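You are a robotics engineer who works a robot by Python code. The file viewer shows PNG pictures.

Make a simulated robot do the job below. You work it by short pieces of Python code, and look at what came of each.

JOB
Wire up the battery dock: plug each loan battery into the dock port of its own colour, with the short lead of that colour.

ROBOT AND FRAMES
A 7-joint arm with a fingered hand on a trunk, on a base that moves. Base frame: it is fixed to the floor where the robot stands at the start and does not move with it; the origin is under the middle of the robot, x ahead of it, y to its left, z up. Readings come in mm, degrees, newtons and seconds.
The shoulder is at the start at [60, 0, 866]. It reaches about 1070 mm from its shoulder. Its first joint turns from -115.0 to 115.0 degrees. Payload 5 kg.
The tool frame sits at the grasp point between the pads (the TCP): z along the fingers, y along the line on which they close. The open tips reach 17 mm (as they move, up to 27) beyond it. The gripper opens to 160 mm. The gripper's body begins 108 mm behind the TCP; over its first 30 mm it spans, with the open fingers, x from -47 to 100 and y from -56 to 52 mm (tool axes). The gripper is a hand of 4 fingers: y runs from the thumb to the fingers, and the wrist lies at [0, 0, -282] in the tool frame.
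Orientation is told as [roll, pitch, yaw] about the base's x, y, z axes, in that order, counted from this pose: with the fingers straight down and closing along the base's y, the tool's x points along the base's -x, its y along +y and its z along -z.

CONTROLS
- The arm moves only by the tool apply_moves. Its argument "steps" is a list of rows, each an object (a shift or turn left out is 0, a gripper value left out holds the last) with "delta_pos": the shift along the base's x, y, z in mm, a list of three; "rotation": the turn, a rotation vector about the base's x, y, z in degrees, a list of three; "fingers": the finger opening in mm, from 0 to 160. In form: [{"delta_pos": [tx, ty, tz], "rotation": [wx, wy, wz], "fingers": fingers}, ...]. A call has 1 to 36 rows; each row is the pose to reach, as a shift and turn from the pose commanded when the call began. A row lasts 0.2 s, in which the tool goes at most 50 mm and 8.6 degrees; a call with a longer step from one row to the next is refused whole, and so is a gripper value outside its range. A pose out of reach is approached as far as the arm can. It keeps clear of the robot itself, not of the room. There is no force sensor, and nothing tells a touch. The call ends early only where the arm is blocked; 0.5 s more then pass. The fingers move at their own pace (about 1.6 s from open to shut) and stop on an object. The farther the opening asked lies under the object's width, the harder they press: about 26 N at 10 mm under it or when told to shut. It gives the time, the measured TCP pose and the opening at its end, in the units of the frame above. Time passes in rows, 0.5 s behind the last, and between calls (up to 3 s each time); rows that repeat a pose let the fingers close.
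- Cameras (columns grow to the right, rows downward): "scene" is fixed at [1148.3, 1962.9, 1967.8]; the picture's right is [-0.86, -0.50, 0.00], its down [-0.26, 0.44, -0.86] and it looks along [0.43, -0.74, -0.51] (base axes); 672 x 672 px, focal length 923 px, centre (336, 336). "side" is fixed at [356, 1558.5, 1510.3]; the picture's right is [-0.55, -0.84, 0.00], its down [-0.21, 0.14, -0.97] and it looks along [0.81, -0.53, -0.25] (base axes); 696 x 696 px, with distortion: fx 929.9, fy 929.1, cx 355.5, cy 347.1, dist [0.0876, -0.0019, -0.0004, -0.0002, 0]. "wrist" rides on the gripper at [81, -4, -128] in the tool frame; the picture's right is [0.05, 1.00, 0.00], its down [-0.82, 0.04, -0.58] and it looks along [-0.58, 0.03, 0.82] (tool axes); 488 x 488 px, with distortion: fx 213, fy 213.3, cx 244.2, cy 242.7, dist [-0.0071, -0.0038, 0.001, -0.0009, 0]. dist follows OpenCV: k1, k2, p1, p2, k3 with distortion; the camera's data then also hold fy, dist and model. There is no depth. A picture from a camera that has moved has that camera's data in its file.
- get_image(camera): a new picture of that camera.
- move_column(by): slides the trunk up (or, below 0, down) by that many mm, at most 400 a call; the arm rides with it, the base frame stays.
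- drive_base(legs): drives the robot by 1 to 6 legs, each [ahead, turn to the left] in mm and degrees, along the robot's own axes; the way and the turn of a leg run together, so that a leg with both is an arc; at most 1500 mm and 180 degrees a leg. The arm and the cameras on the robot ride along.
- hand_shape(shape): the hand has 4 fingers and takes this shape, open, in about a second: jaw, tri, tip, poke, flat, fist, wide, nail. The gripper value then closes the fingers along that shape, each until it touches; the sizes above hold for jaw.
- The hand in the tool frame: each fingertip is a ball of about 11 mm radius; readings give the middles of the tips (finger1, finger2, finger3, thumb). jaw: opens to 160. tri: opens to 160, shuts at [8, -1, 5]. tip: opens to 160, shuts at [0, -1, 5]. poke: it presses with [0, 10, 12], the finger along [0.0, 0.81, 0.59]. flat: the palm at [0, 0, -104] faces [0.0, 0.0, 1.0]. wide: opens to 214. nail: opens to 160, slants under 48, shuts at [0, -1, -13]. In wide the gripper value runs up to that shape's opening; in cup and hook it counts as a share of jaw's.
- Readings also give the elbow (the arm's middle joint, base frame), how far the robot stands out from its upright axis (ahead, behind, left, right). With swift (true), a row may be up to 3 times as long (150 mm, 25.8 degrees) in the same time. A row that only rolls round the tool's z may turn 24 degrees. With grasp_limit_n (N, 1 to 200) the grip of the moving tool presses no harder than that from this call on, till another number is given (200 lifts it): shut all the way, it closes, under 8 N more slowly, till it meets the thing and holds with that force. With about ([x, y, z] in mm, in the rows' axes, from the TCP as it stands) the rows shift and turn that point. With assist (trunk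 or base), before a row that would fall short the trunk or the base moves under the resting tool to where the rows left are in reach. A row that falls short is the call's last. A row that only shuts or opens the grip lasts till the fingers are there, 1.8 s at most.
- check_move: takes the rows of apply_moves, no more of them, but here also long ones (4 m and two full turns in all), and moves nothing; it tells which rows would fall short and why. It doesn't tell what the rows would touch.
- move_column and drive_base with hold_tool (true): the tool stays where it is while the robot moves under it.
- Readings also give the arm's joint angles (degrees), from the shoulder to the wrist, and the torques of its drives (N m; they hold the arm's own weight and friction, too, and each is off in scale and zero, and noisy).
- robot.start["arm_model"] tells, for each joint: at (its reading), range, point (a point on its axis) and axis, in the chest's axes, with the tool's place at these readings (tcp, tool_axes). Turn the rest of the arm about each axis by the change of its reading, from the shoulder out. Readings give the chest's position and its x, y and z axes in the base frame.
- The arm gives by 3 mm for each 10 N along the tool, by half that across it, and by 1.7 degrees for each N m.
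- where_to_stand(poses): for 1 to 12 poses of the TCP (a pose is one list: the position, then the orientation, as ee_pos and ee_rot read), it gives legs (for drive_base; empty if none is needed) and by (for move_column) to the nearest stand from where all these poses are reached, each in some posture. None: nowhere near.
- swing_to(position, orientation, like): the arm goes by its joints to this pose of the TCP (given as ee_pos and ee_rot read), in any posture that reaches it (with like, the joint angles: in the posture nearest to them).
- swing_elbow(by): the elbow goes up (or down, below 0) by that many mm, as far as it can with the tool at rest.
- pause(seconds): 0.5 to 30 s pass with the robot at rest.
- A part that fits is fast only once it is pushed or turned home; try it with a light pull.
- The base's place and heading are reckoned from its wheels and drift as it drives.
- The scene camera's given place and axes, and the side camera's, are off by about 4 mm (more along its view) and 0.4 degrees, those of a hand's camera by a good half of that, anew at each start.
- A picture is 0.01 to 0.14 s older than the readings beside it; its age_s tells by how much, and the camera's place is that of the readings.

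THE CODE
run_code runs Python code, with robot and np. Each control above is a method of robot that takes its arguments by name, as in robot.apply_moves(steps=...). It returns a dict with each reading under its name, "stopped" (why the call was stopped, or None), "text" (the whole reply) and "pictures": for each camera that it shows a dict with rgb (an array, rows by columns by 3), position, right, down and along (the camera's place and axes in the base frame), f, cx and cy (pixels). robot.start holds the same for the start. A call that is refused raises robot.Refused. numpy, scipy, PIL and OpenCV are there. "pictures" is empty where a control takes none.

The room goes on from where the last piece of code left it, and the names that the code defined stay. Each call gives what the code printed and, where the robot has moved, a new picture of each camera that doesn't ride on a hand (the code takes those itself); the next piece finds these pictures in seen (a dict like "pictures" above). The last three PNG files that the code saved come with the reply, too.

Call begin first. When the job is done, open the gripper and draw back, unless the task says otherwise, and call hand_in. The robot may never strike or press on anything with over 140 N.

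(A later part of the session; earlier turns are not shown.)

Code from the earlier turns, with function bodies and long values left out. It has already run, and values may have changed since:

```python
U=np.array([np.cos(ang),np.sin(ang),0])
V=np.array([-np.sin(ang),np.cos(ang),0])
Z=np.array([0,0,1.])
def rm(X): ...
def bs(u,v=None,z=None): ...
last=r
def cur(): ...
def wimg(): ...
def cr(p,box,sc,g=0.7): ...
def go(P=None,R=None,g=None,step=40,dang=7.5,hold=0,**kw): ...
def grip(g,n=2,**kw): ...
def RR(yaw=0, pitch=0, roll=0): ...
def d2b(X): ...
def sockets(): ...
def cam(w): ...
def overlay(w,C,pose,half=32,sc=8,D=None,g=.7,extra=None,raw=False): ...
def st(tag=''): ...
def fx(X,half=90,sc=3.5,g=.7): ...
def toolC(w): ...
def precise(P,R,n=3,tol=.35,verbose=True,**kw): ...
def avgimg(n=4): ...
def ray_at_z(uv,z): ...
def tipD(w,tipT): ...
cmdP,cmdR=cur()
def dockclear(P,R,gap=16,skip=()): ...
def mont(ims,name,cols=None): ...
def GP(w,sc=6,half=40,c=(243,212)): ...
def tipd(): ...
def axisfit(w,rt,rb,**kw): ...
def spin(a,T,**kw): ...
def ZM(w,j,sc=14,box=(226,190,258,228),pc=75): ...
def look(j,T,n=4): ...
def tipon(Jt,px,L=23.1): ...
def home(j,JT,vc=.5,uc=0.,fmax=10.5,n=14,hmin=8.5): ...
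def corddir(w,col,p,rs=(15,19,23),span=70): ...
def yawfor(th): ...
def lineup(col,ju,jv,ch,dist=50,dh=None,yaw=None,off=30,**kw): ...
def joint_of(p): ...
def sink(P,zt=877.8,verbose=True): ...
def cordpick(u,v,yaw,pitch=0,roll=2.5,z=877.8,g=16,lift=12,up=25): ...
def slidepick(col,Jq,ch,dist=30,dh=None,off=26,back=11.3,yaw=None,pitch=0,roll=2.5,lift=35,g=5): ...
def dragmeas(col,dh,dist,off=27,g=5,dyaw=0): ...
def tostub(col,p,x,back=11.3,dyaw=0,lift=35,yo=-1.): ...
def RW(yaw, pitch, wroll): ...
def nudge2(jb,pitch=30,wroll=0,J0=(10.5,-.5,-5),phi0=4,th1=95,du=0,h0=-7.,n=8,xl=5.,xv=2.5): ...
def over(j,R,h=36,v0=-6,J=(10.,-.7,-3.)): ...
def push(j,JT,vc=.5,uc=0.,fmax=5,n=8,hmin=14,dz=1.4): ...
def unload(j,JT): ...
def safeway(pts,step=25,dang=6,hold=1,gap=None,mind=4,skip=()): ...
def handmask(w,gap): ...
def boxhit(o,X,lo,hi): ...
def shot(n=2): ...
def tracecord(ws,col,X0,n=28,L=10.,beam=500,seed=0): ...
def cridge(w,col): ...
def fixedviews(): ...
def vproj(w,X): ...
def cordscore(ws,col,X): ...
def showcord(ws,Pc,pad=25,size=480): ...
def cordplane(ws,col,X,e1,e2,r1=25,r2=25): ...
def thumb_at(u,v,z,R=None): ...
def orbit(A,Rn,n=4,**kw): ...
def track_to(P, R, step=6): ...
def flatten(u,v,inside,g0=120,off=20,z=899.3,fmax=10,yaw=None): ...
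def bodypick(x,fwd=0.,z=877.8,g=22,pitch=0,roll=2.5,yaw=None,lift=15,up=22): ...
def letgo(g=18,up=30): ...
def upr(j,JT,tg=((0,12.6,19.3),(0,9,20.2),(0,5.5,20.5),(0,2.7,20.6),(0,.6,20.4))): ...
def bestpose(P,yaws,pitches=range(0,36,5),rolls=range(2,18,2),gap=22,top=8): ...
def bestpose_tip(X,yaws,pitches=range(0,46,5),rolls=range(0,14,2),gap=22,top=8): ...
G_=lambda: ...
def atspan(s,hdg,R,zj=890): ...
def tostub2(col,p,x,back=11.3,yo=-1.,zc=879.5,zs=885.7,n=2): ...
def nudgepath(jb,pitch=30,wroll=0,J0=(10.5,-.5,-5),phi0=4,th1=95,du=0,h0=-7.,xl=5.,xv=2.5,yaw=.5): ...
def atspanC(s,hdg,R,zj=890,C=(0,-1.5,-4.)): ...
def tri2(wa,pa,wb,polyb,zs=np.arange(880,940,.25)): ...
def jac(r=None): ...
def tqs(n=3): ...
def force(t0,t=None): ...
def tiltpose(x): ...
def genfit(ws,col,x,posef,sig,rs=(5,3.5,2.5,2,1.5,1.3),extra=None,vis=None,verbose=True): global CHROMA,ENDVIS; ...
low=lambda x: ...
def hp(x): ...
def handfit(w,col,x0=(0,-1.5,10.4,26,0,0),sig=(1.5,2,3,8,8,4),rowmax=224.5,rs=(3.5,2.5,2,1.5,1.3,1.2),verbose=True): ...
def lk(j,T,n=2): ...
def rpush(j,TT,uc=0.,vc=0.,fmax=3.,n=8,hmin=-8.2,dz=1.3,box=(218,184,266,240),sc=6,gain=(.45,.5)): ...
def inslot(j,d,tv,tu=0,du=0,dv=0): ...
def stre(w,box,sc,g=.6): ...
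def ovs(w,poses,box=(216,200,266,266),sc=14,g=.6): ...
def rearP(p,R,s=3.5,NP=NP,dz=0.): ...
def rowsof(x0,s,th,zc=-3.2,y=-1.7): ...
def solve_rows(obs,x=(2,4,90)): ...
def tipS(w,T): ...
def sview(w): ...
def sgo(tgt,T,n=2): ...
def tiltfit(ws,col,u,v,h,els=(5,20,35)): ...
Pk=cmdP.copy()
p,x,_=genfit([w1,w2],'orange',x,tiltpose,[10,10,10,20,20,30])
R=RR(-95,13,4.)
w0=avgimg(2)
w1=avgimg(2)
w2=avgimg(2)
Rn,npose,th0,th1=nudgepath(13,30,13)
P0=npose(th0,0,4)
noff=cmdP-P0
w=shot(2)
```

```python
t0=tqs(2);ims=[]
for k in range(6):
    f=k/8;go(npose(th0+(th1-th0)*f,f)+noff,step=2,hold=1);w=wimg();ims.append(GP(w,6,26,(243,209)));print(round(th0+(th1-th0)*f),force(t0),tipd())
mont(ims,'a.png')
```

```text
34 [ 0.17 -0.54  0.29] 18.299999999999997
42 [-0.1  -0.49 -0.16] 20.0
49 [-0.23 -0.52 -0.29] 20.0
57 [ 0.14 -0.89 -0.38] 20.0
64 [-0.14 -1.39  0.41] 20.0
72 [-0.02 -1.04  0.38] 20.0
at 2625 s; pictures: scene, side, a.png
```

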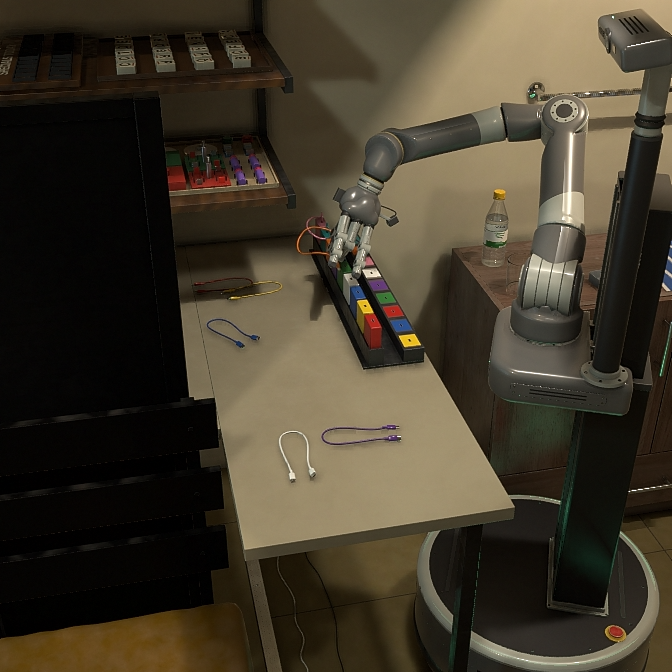

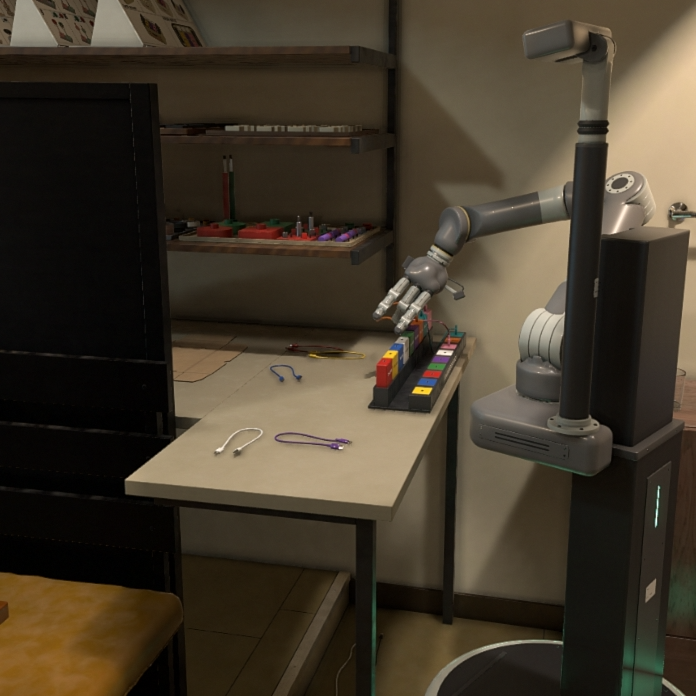

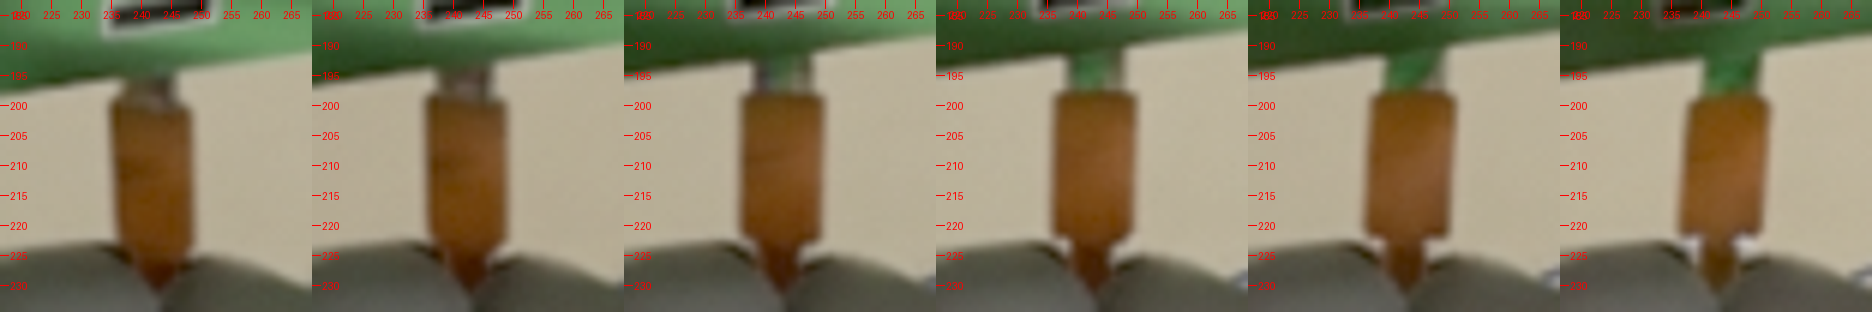

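```python
ims=[];lat=Rn[:,1]*1.2
for k in range(6,9):
    f=k/8;go(npose(th0+(th1-th0)*f,f)+noff+lat,step=2,hold=1);w=wimg();ims.append(GP(w,6,26,(243,209)));print(round(th0+(th1-th0)*f),force(t0),tipd())
go(cmdP+V*10,step=3,hold=2);ims.append(GP(wimg(),6,26,(243,209)));print(tipd())
go(cmdP+V*4+Z*15,step=4,hold=4);w=avgimg(3);ims.append(GP(w,6,26,(243,209)));print(tipd())
mont(ims,'a.png');mont([GP(w,12,26,(243,209))]+fx(cmdP-Z*10,half=30,sc=10),'b.png')
```

```text
80 [-0.06 -1.19  0.44] 20.0
87 [ 0.17 -1.62  0.58] 20.0
95 [-0.01 -1.08 -0.07] 20.0
20.0
20.0
at 2632 s; pictures: scene, side, a.png, b.png
```

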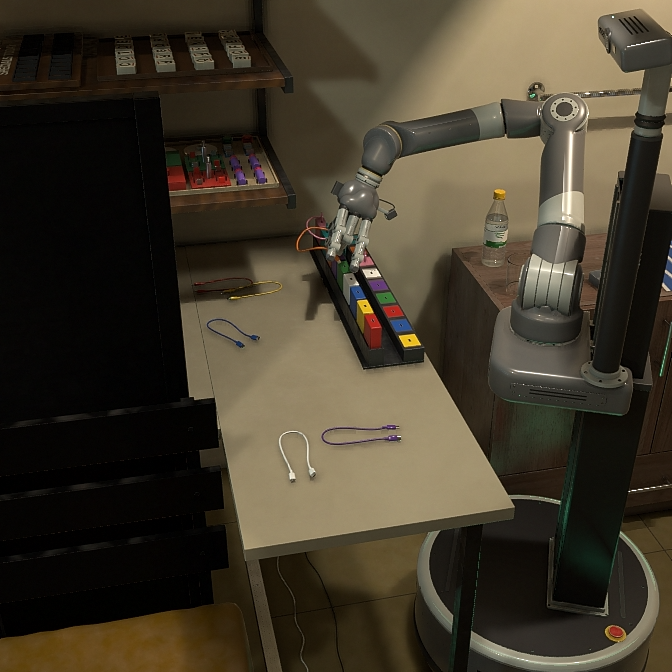

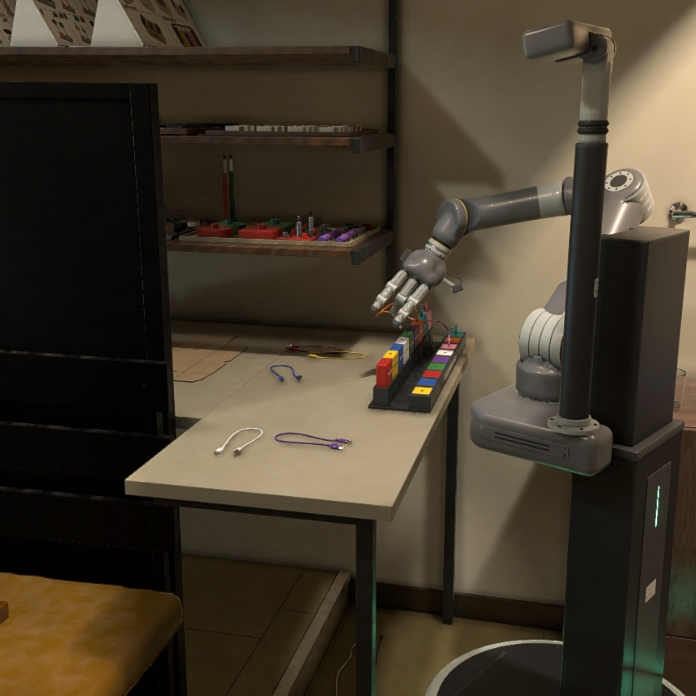

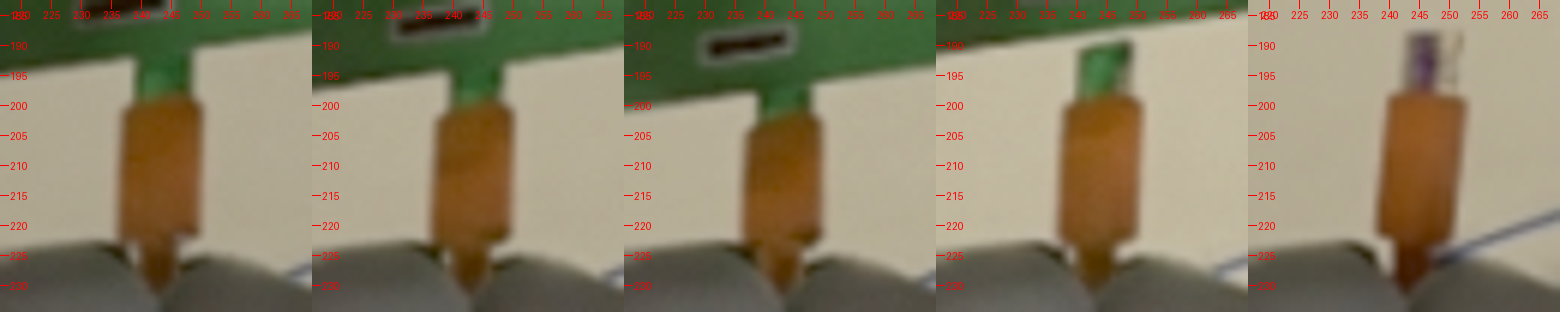

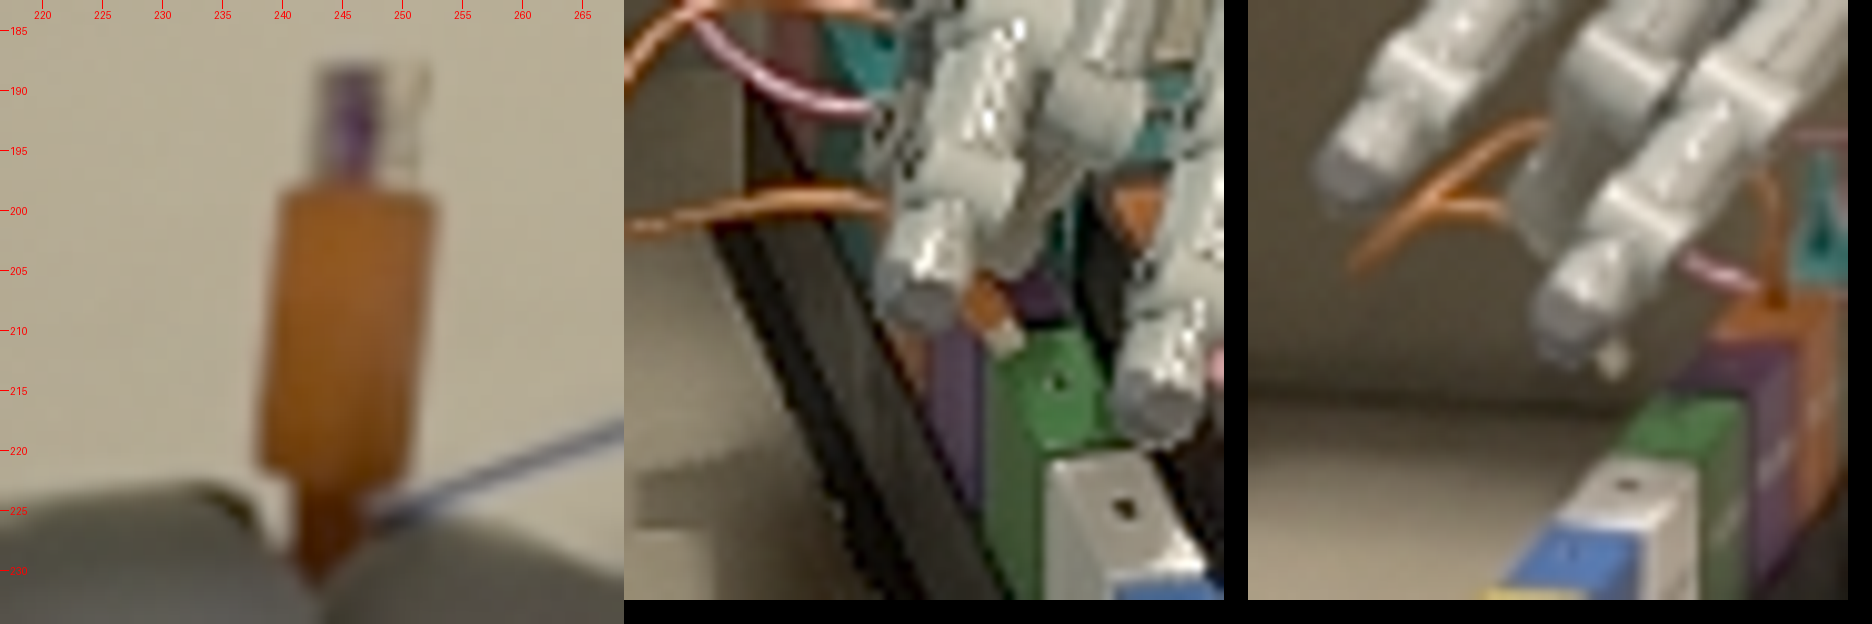

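```python
j=7;Rh=RW(.5,40,8);TT=ray_at_z((247.5,188.5),6.);print(TT)
Pj=d2b(sockets()[j]+[0,6,30])-Rh@TT
Pf=d2b(sockets()[j])-Rh@np.array([20.2,-2,12.3]);print(rm(Pj),dockclear(Pj,Rh,2),dockclear(Pj-Z*28,Rh,2),dockclear(Pf,Rh,2),sep='\n')
safeway([(bs(1240,1735,1070),Rn),(bs(1320,1680,1085),Rh),(bs(1420,1655,1075),Rh),(bs(1435,1650,1030),Rh)],step=14,hold=2)
w=shot(2);print(last['joint angles'],tipd())
mont([GP(w,8),cr(w,(94,60,394,360),2.1,.7)]+fx(bs(1400,1700,990),half=60,sc=5.3),'a.png',3)
```

```text
[30.15  1.35  6.  ]
[1439.69 1650.62  974.27]
(('plug8', 35.0, [0, -33, -13]), ('bats', 19.5, [-30, 100, 4]), ('wall', 169.8, [0, 0, -290]))
(('plug8', 11.6, [0, -47, -30]), ('bar', 6.0, [30, 100, 4]), ('wall', 169.8, [0, 0, -290]))
(('plug8', 11.1, [0, -47, -30]), ('bar', 2.9, [30, 100, 4]), ('bottle', 172.3, [0, 0, -290]))
min dock ('bats', 41.7, [0, -33, -13]) [1236.76 1738.82 1031.35] furn ('shelf1', 85.3, [-30, 57, -72]) [1237.84 1737.55 1044.24]
[100.5, 61.9, 87.0, 89.6, -49.4, 72.5, -154.1] 20.0
at 2637 s; pictures: scene, side, a.png
```

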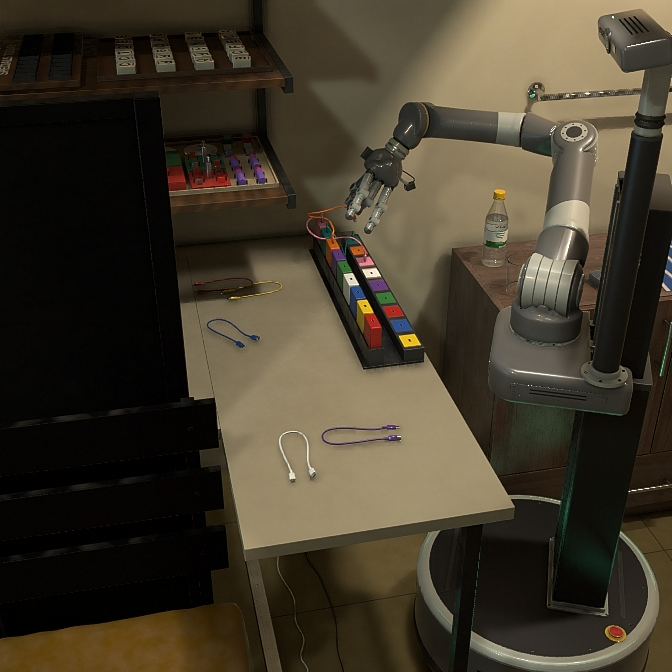

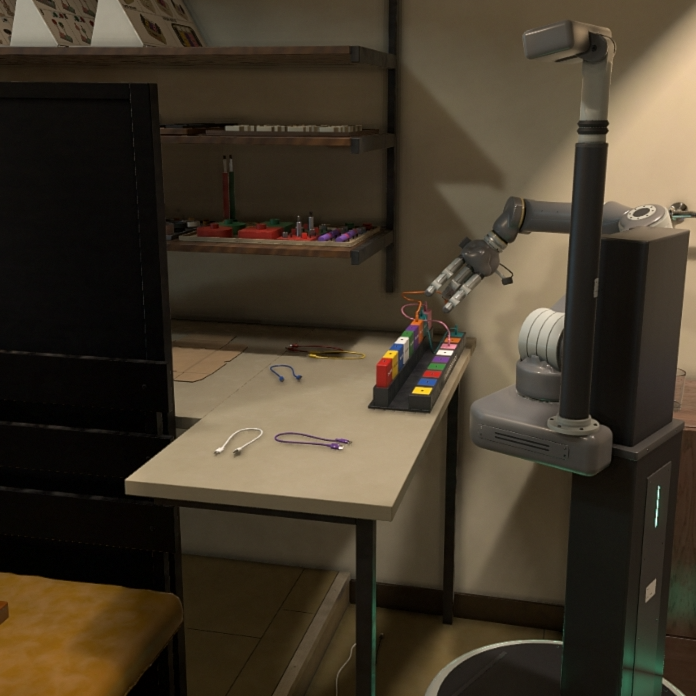

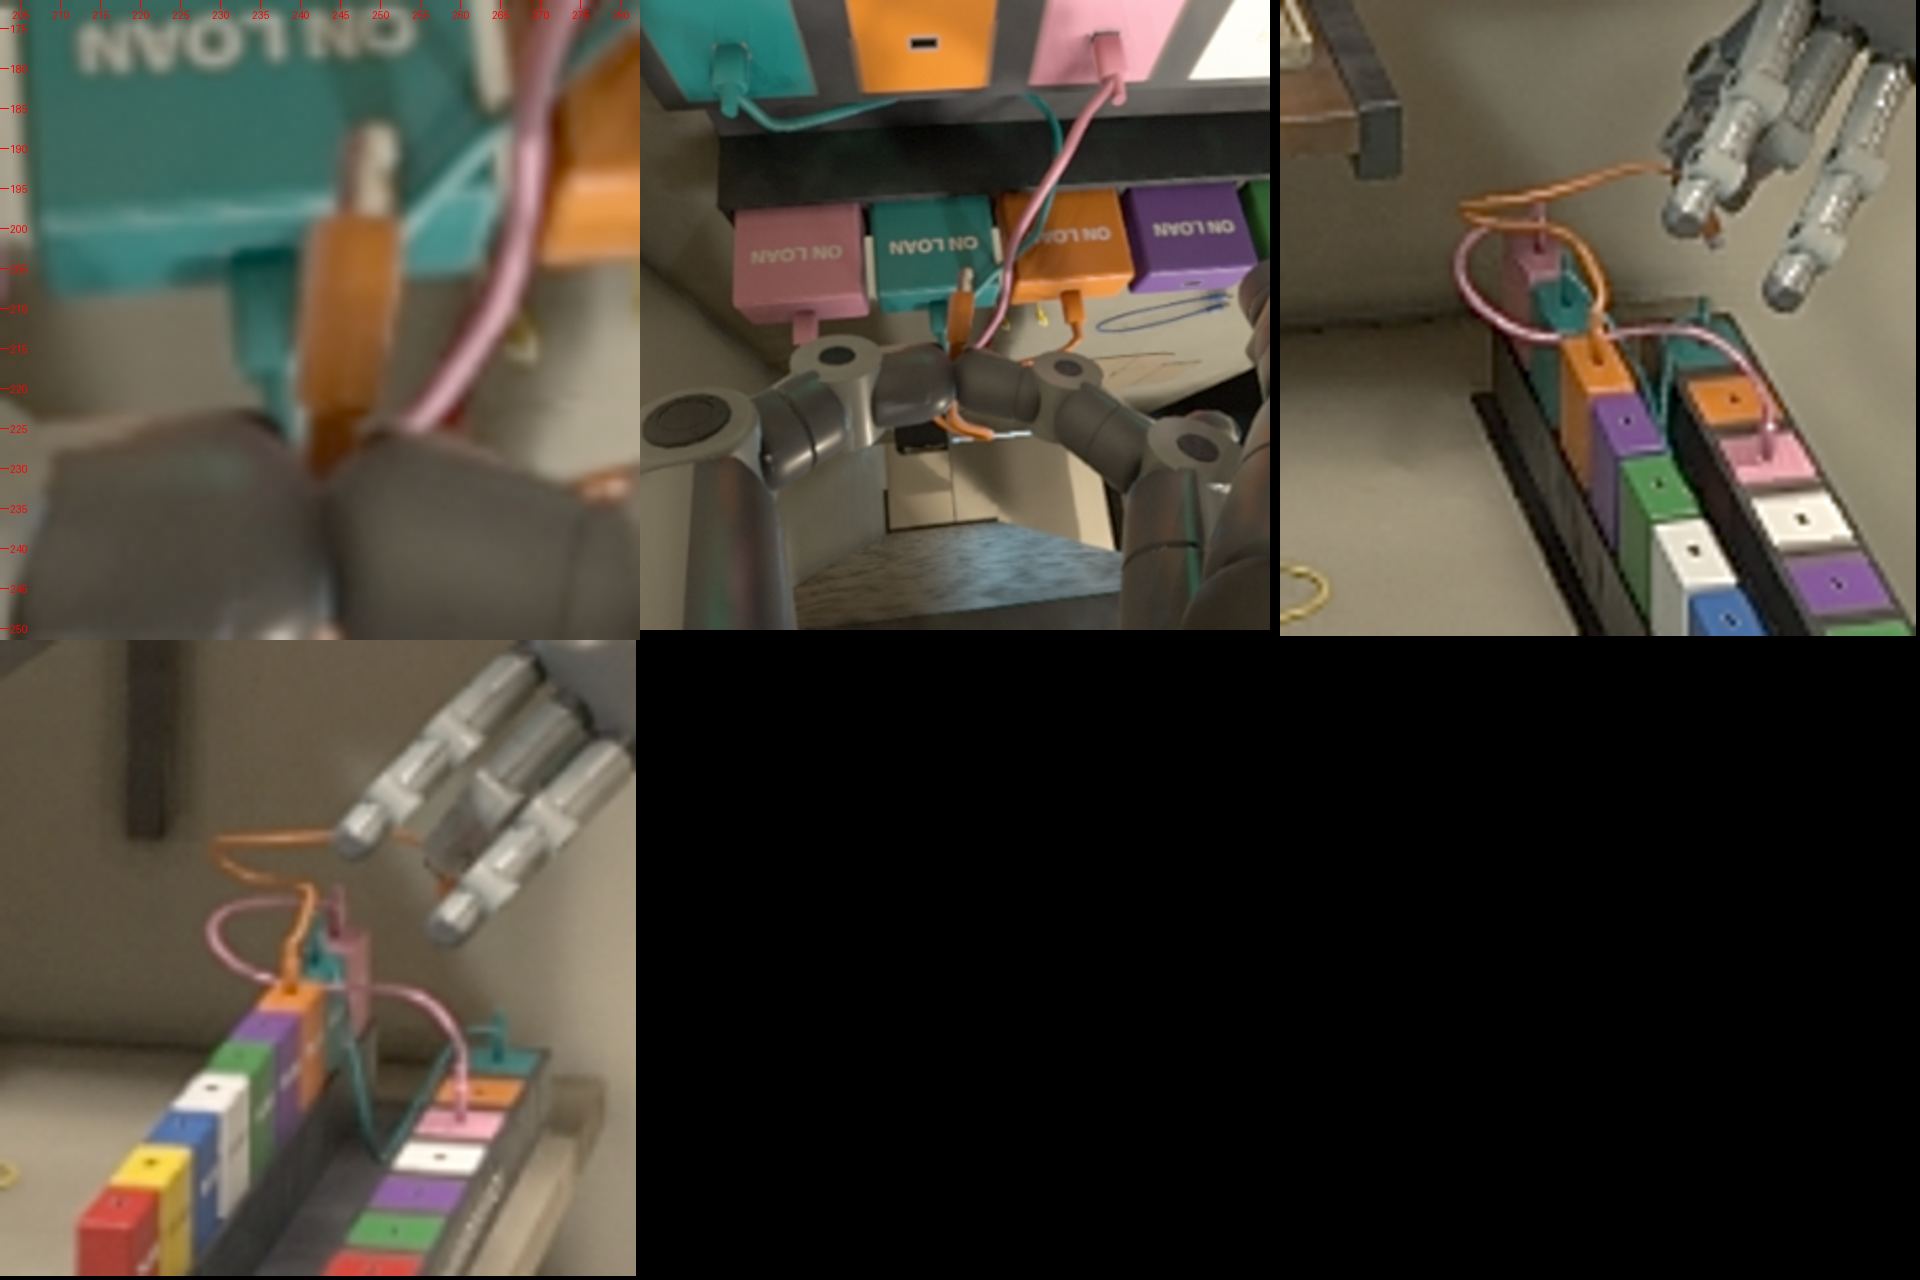

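```python
def npz(f,off=0): return npose(th0+(th1-th0)*f,f,off)+noff
safeway([(bs(1420,1655,1075),Rh),(bs(1320,1680,1085),Rh),(bs(1240,1745,1070),Rn),(npz(.5,14)+Z*25,Rn),(npz(.5,10),Rn)],step=16,hold=2,mind=1)
w=shot(1);print(rm(toolC(w)[0]-npose(th0+(th1-th0)*.5,.5,10)));ims=[GP(w,6,26,(243,209))];t0=tqs(2)
for f,o in ((.5,4),(.5,0),(.625,0),(.75,0),(.875,0),(1,0),(1,-2)):
    go(npz(f,o)+lat,step=2,hold=1);w=wimg();ims.append(GP(w,6,26,(243,209)));print(f,force(t0),tipd())
mont(ims,'a.png')
```

```text
min dock ('bats', 11.0, [30, 100, 4]) [1236.65 1749.32  998.54] furn ('shelf1', 73.6, [-30, 57, -72]) [1237.74 1750.54 1039.03]
[ 0.06 -2.33  0.14]
0.5 [-0.1  -0.06  0.43] 20.0
0.5 [-0.06 -0.92  0.75] 20.0
0.625 [ 0.17  0.16 -0.59] 20.0
0.75 [ 0.15 -1.39  0.94] 20.0
0.875 [-0.06 -0.17 -0.73] 20.0
1 [-0.03 -0.76  0.15] 20.0
1 [-0.17 -0.89  0.75] 20.0
at 2649 s; pictures: scene, side, a.png
```

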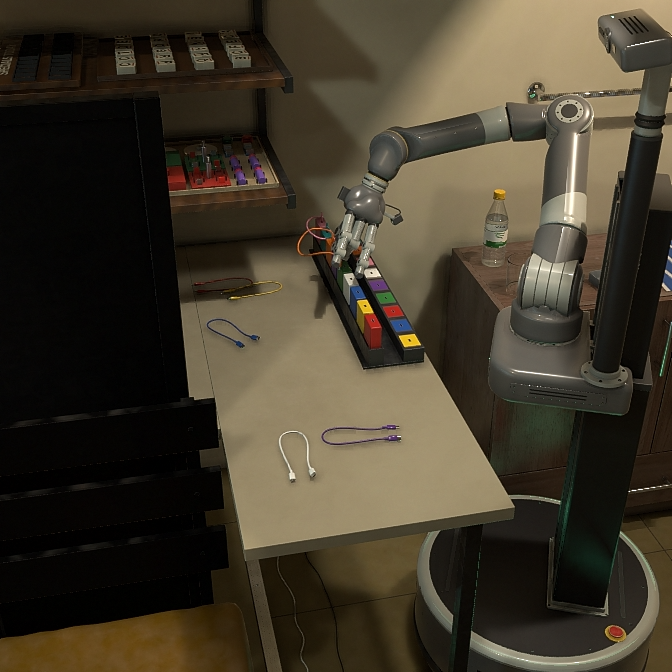

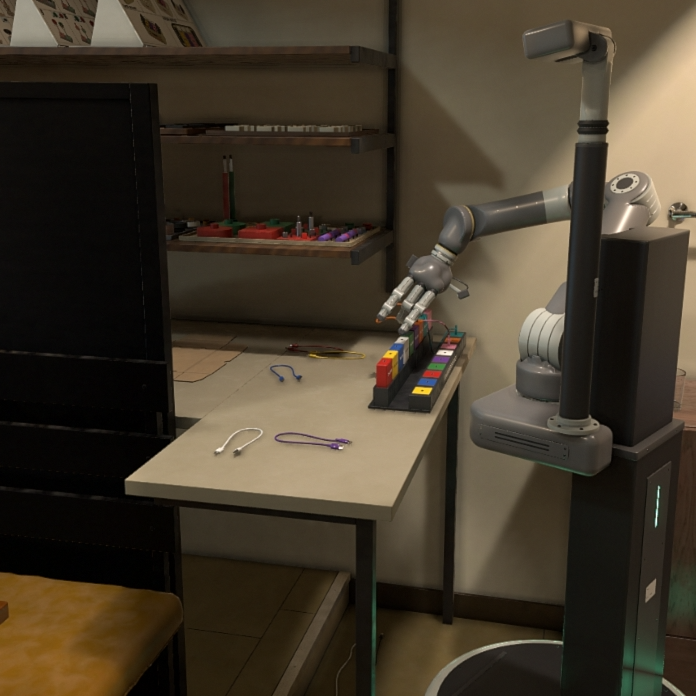

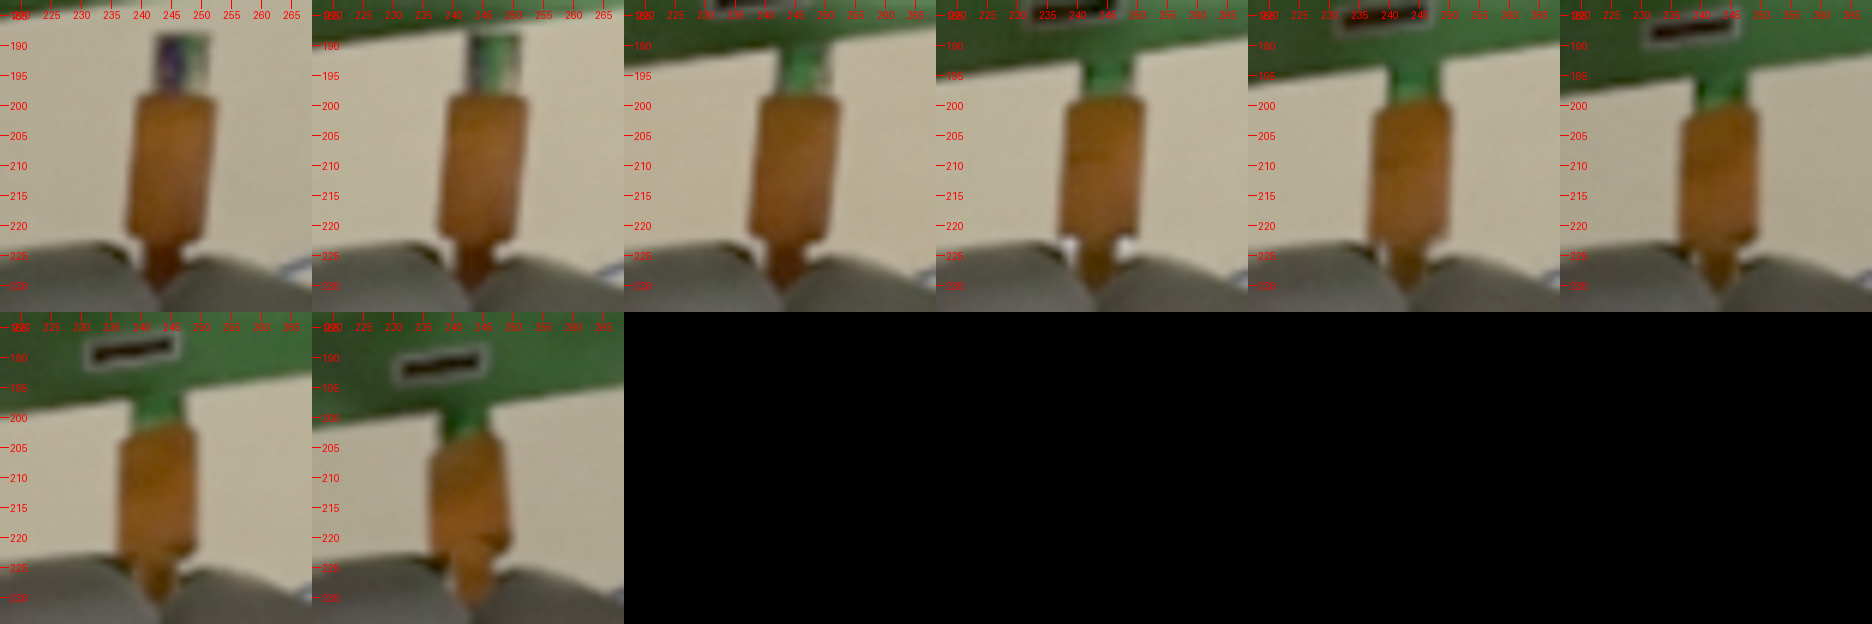

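```python
ims=[]
for o in (-3.5,-5,-6.5):
    go(npz(1,o)+lat,step=2,hold=1);w=wimg();ims.append(GP(w,8,26,(243,215)));print(o,force(t0),tipd())
    if tipd()<19:break
mont(ims+fx(cmdP-Z*10,half=21,sc=10),'a.png')
```

```text
-3.5 [-0.08 -0.17  0.15] 20.0
-5 [-0.21 -0.46  0.1 ] 20.0
-6.5 [-0.15 -0.45  0.19] 20.0
at 2650 s; pictures: scene, side, a.png
```

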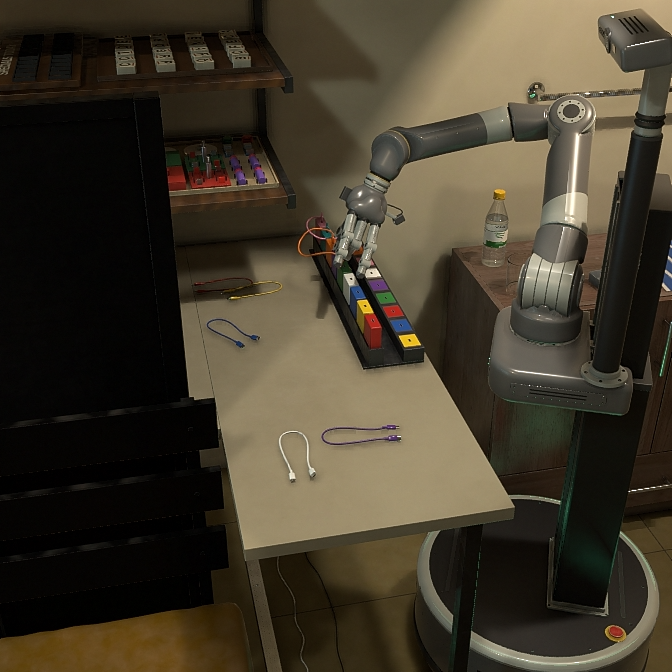

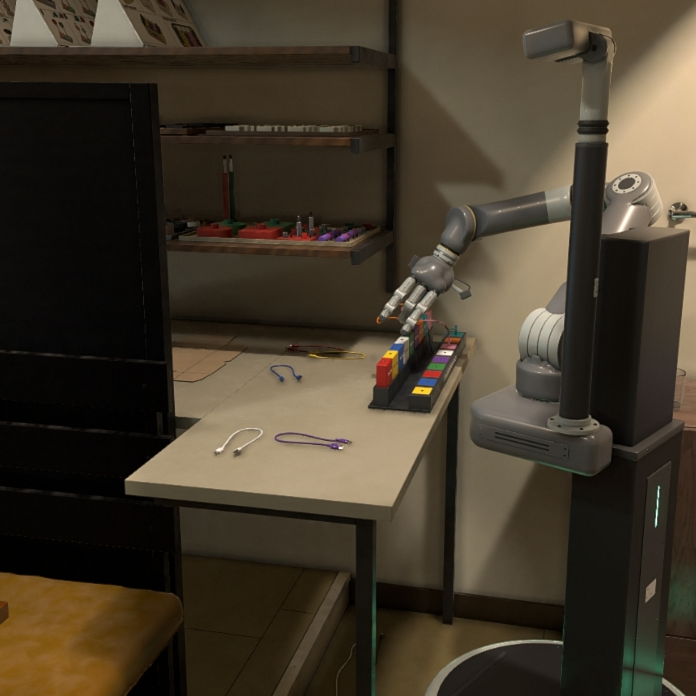

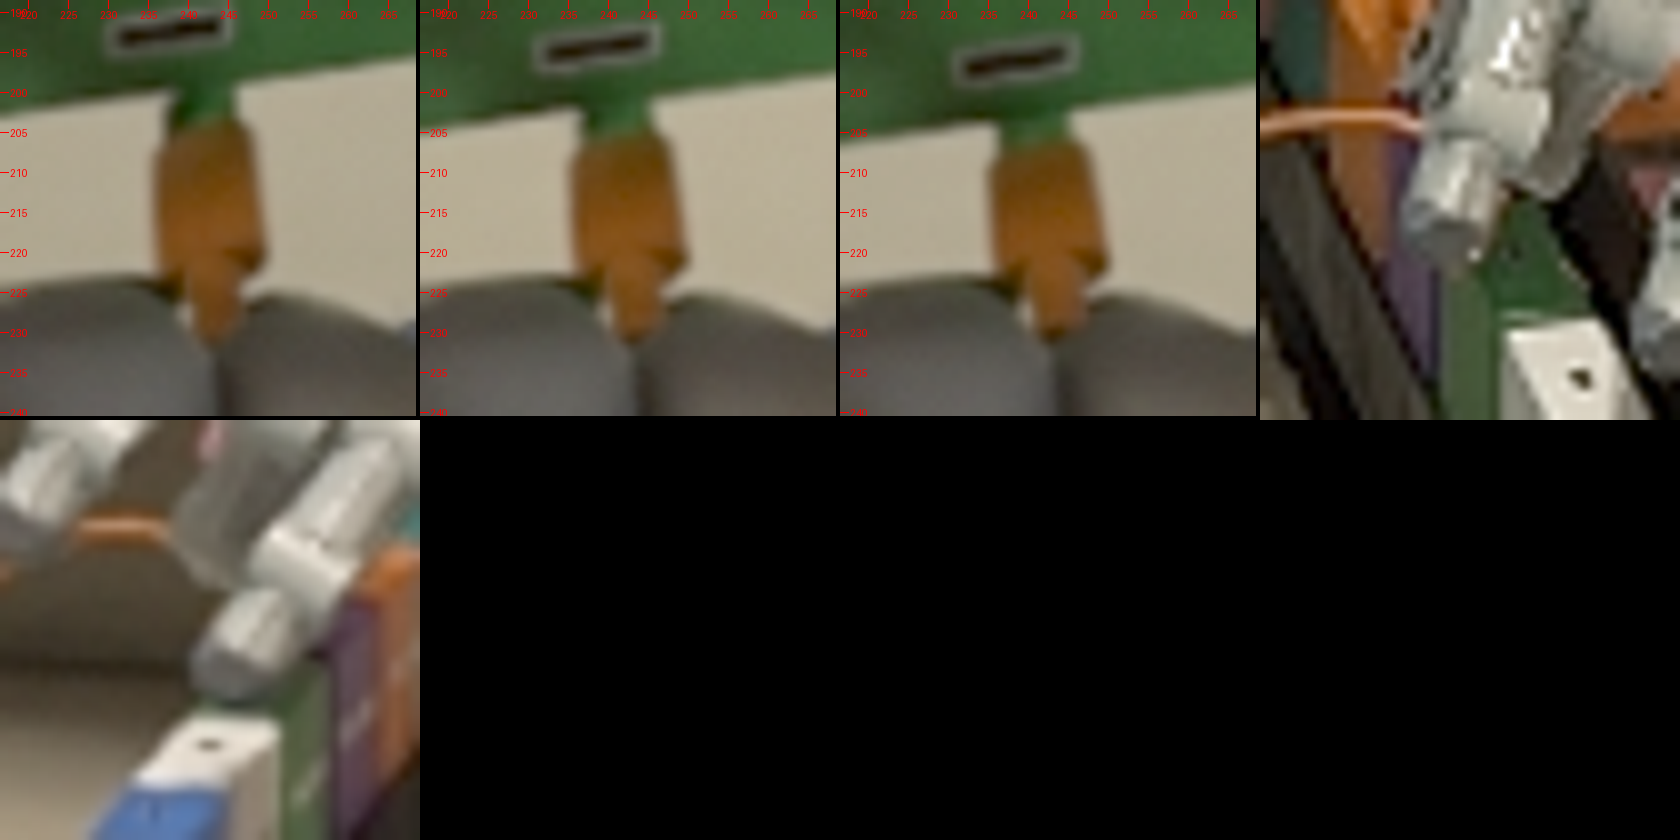

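```python
ims=[]
for o in (-2,3,9):
    go(npz(1,o)+lat,step=2,hold=2);w=wimg();ims.append(GP(w,8,26,(243,212)))
go(cmdP+V*4+Z*15,step=4,hold=4);w=avgimg(3);ims.append(GP(w,8,26,(243,212)));print(tipd())
mont(ims+fx(cmdP-Z*10,half=26,sc=8),'a.png')
```

```text
20.0
at 2656 s; pictures: scene, side, a.png
```

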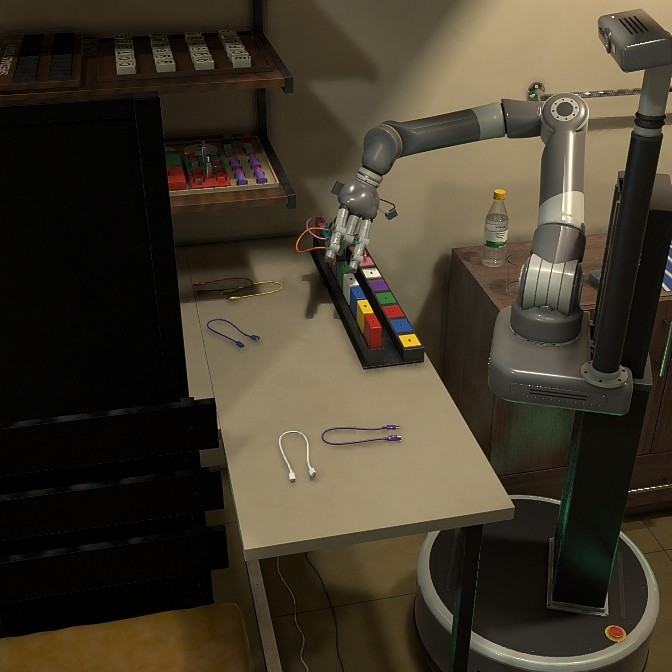

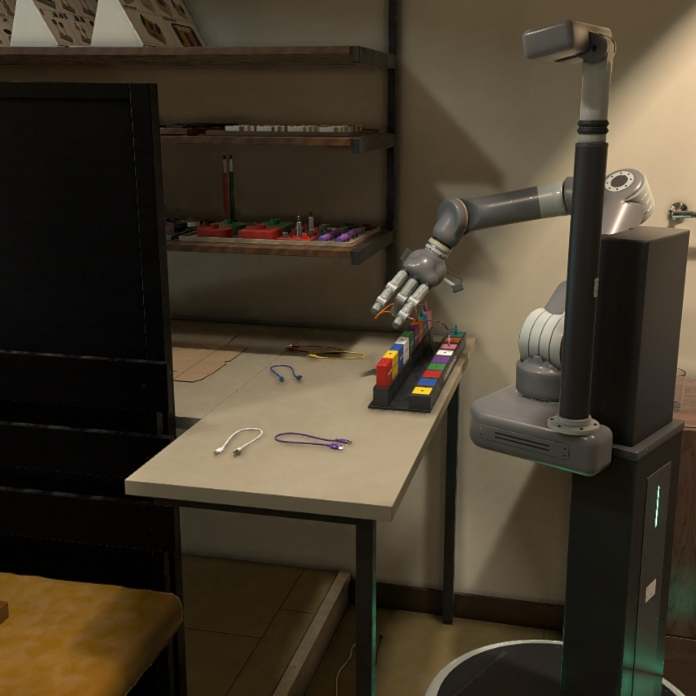

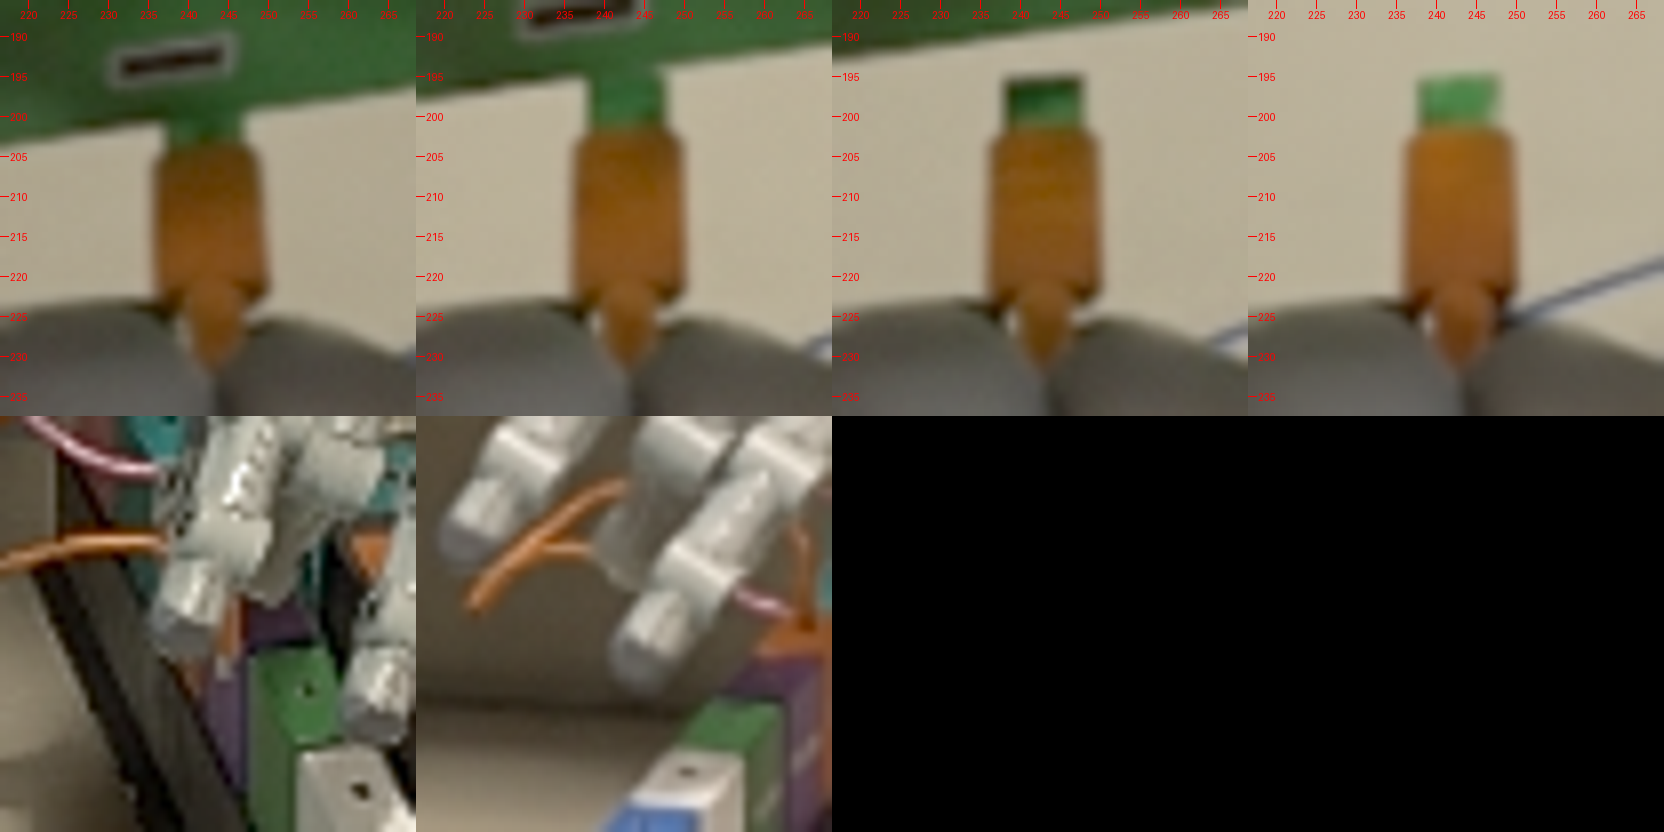

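```python
j=7;Rh=RW(.5,30,6);SE=np.array([4.,-1.5,-8.]);TT=tipon(SE,(243,196.3),32.9);print(TT,np.degrees(np.arctan2(*(TT-SE)[[0,2]])))
Pj=d2b(sockets()[j]+[0,5,22])-Rh@TT;print(dockclear(Pj-Z*30-V*5,Rh,2))
safeway([(bs(1240,1735,1070),Rn),(bs(1320,1680,1085),Rh),(bs(1420,1650,1075),Rh),(bs(1437,1640,1020),Rh),(Pj,Rh)],step=14,hold=2)
w=shot(3);print(last['joint angles'],tipd(),tipD(w,TT)-sockets()[j],w['ns'])
mont([GP(w,8,40,(243,200)),cr(w,(94,60,394,360),2.1,.7)]+fx(bs(1400,1680,970),half=60,sc=5.3),'a.png',3)
```

```text
[17.89 -1.04 21.82] 24.9747485194218
(('plug8', 12.3, [0, -47, -30]), ('bar', 0.6, [30, 100, 4]), ('wall', 177.5, [0, 0, -290]))
min dock ('bats', 23.9, [-30, 100, 4]) [1437.03 1634.94  970.49] furn ('shelf1', 85.5, [-30, 70, -58]) [1238.9  1736.02 1057.12]
[97.1, 59.7, 80.8, 91.1, -55.5, 72.7, -152.8] 20.0 [-1.08  5.36 23.24] (2, 147)
at 2662 s; pictures: scene, side, a.png
```

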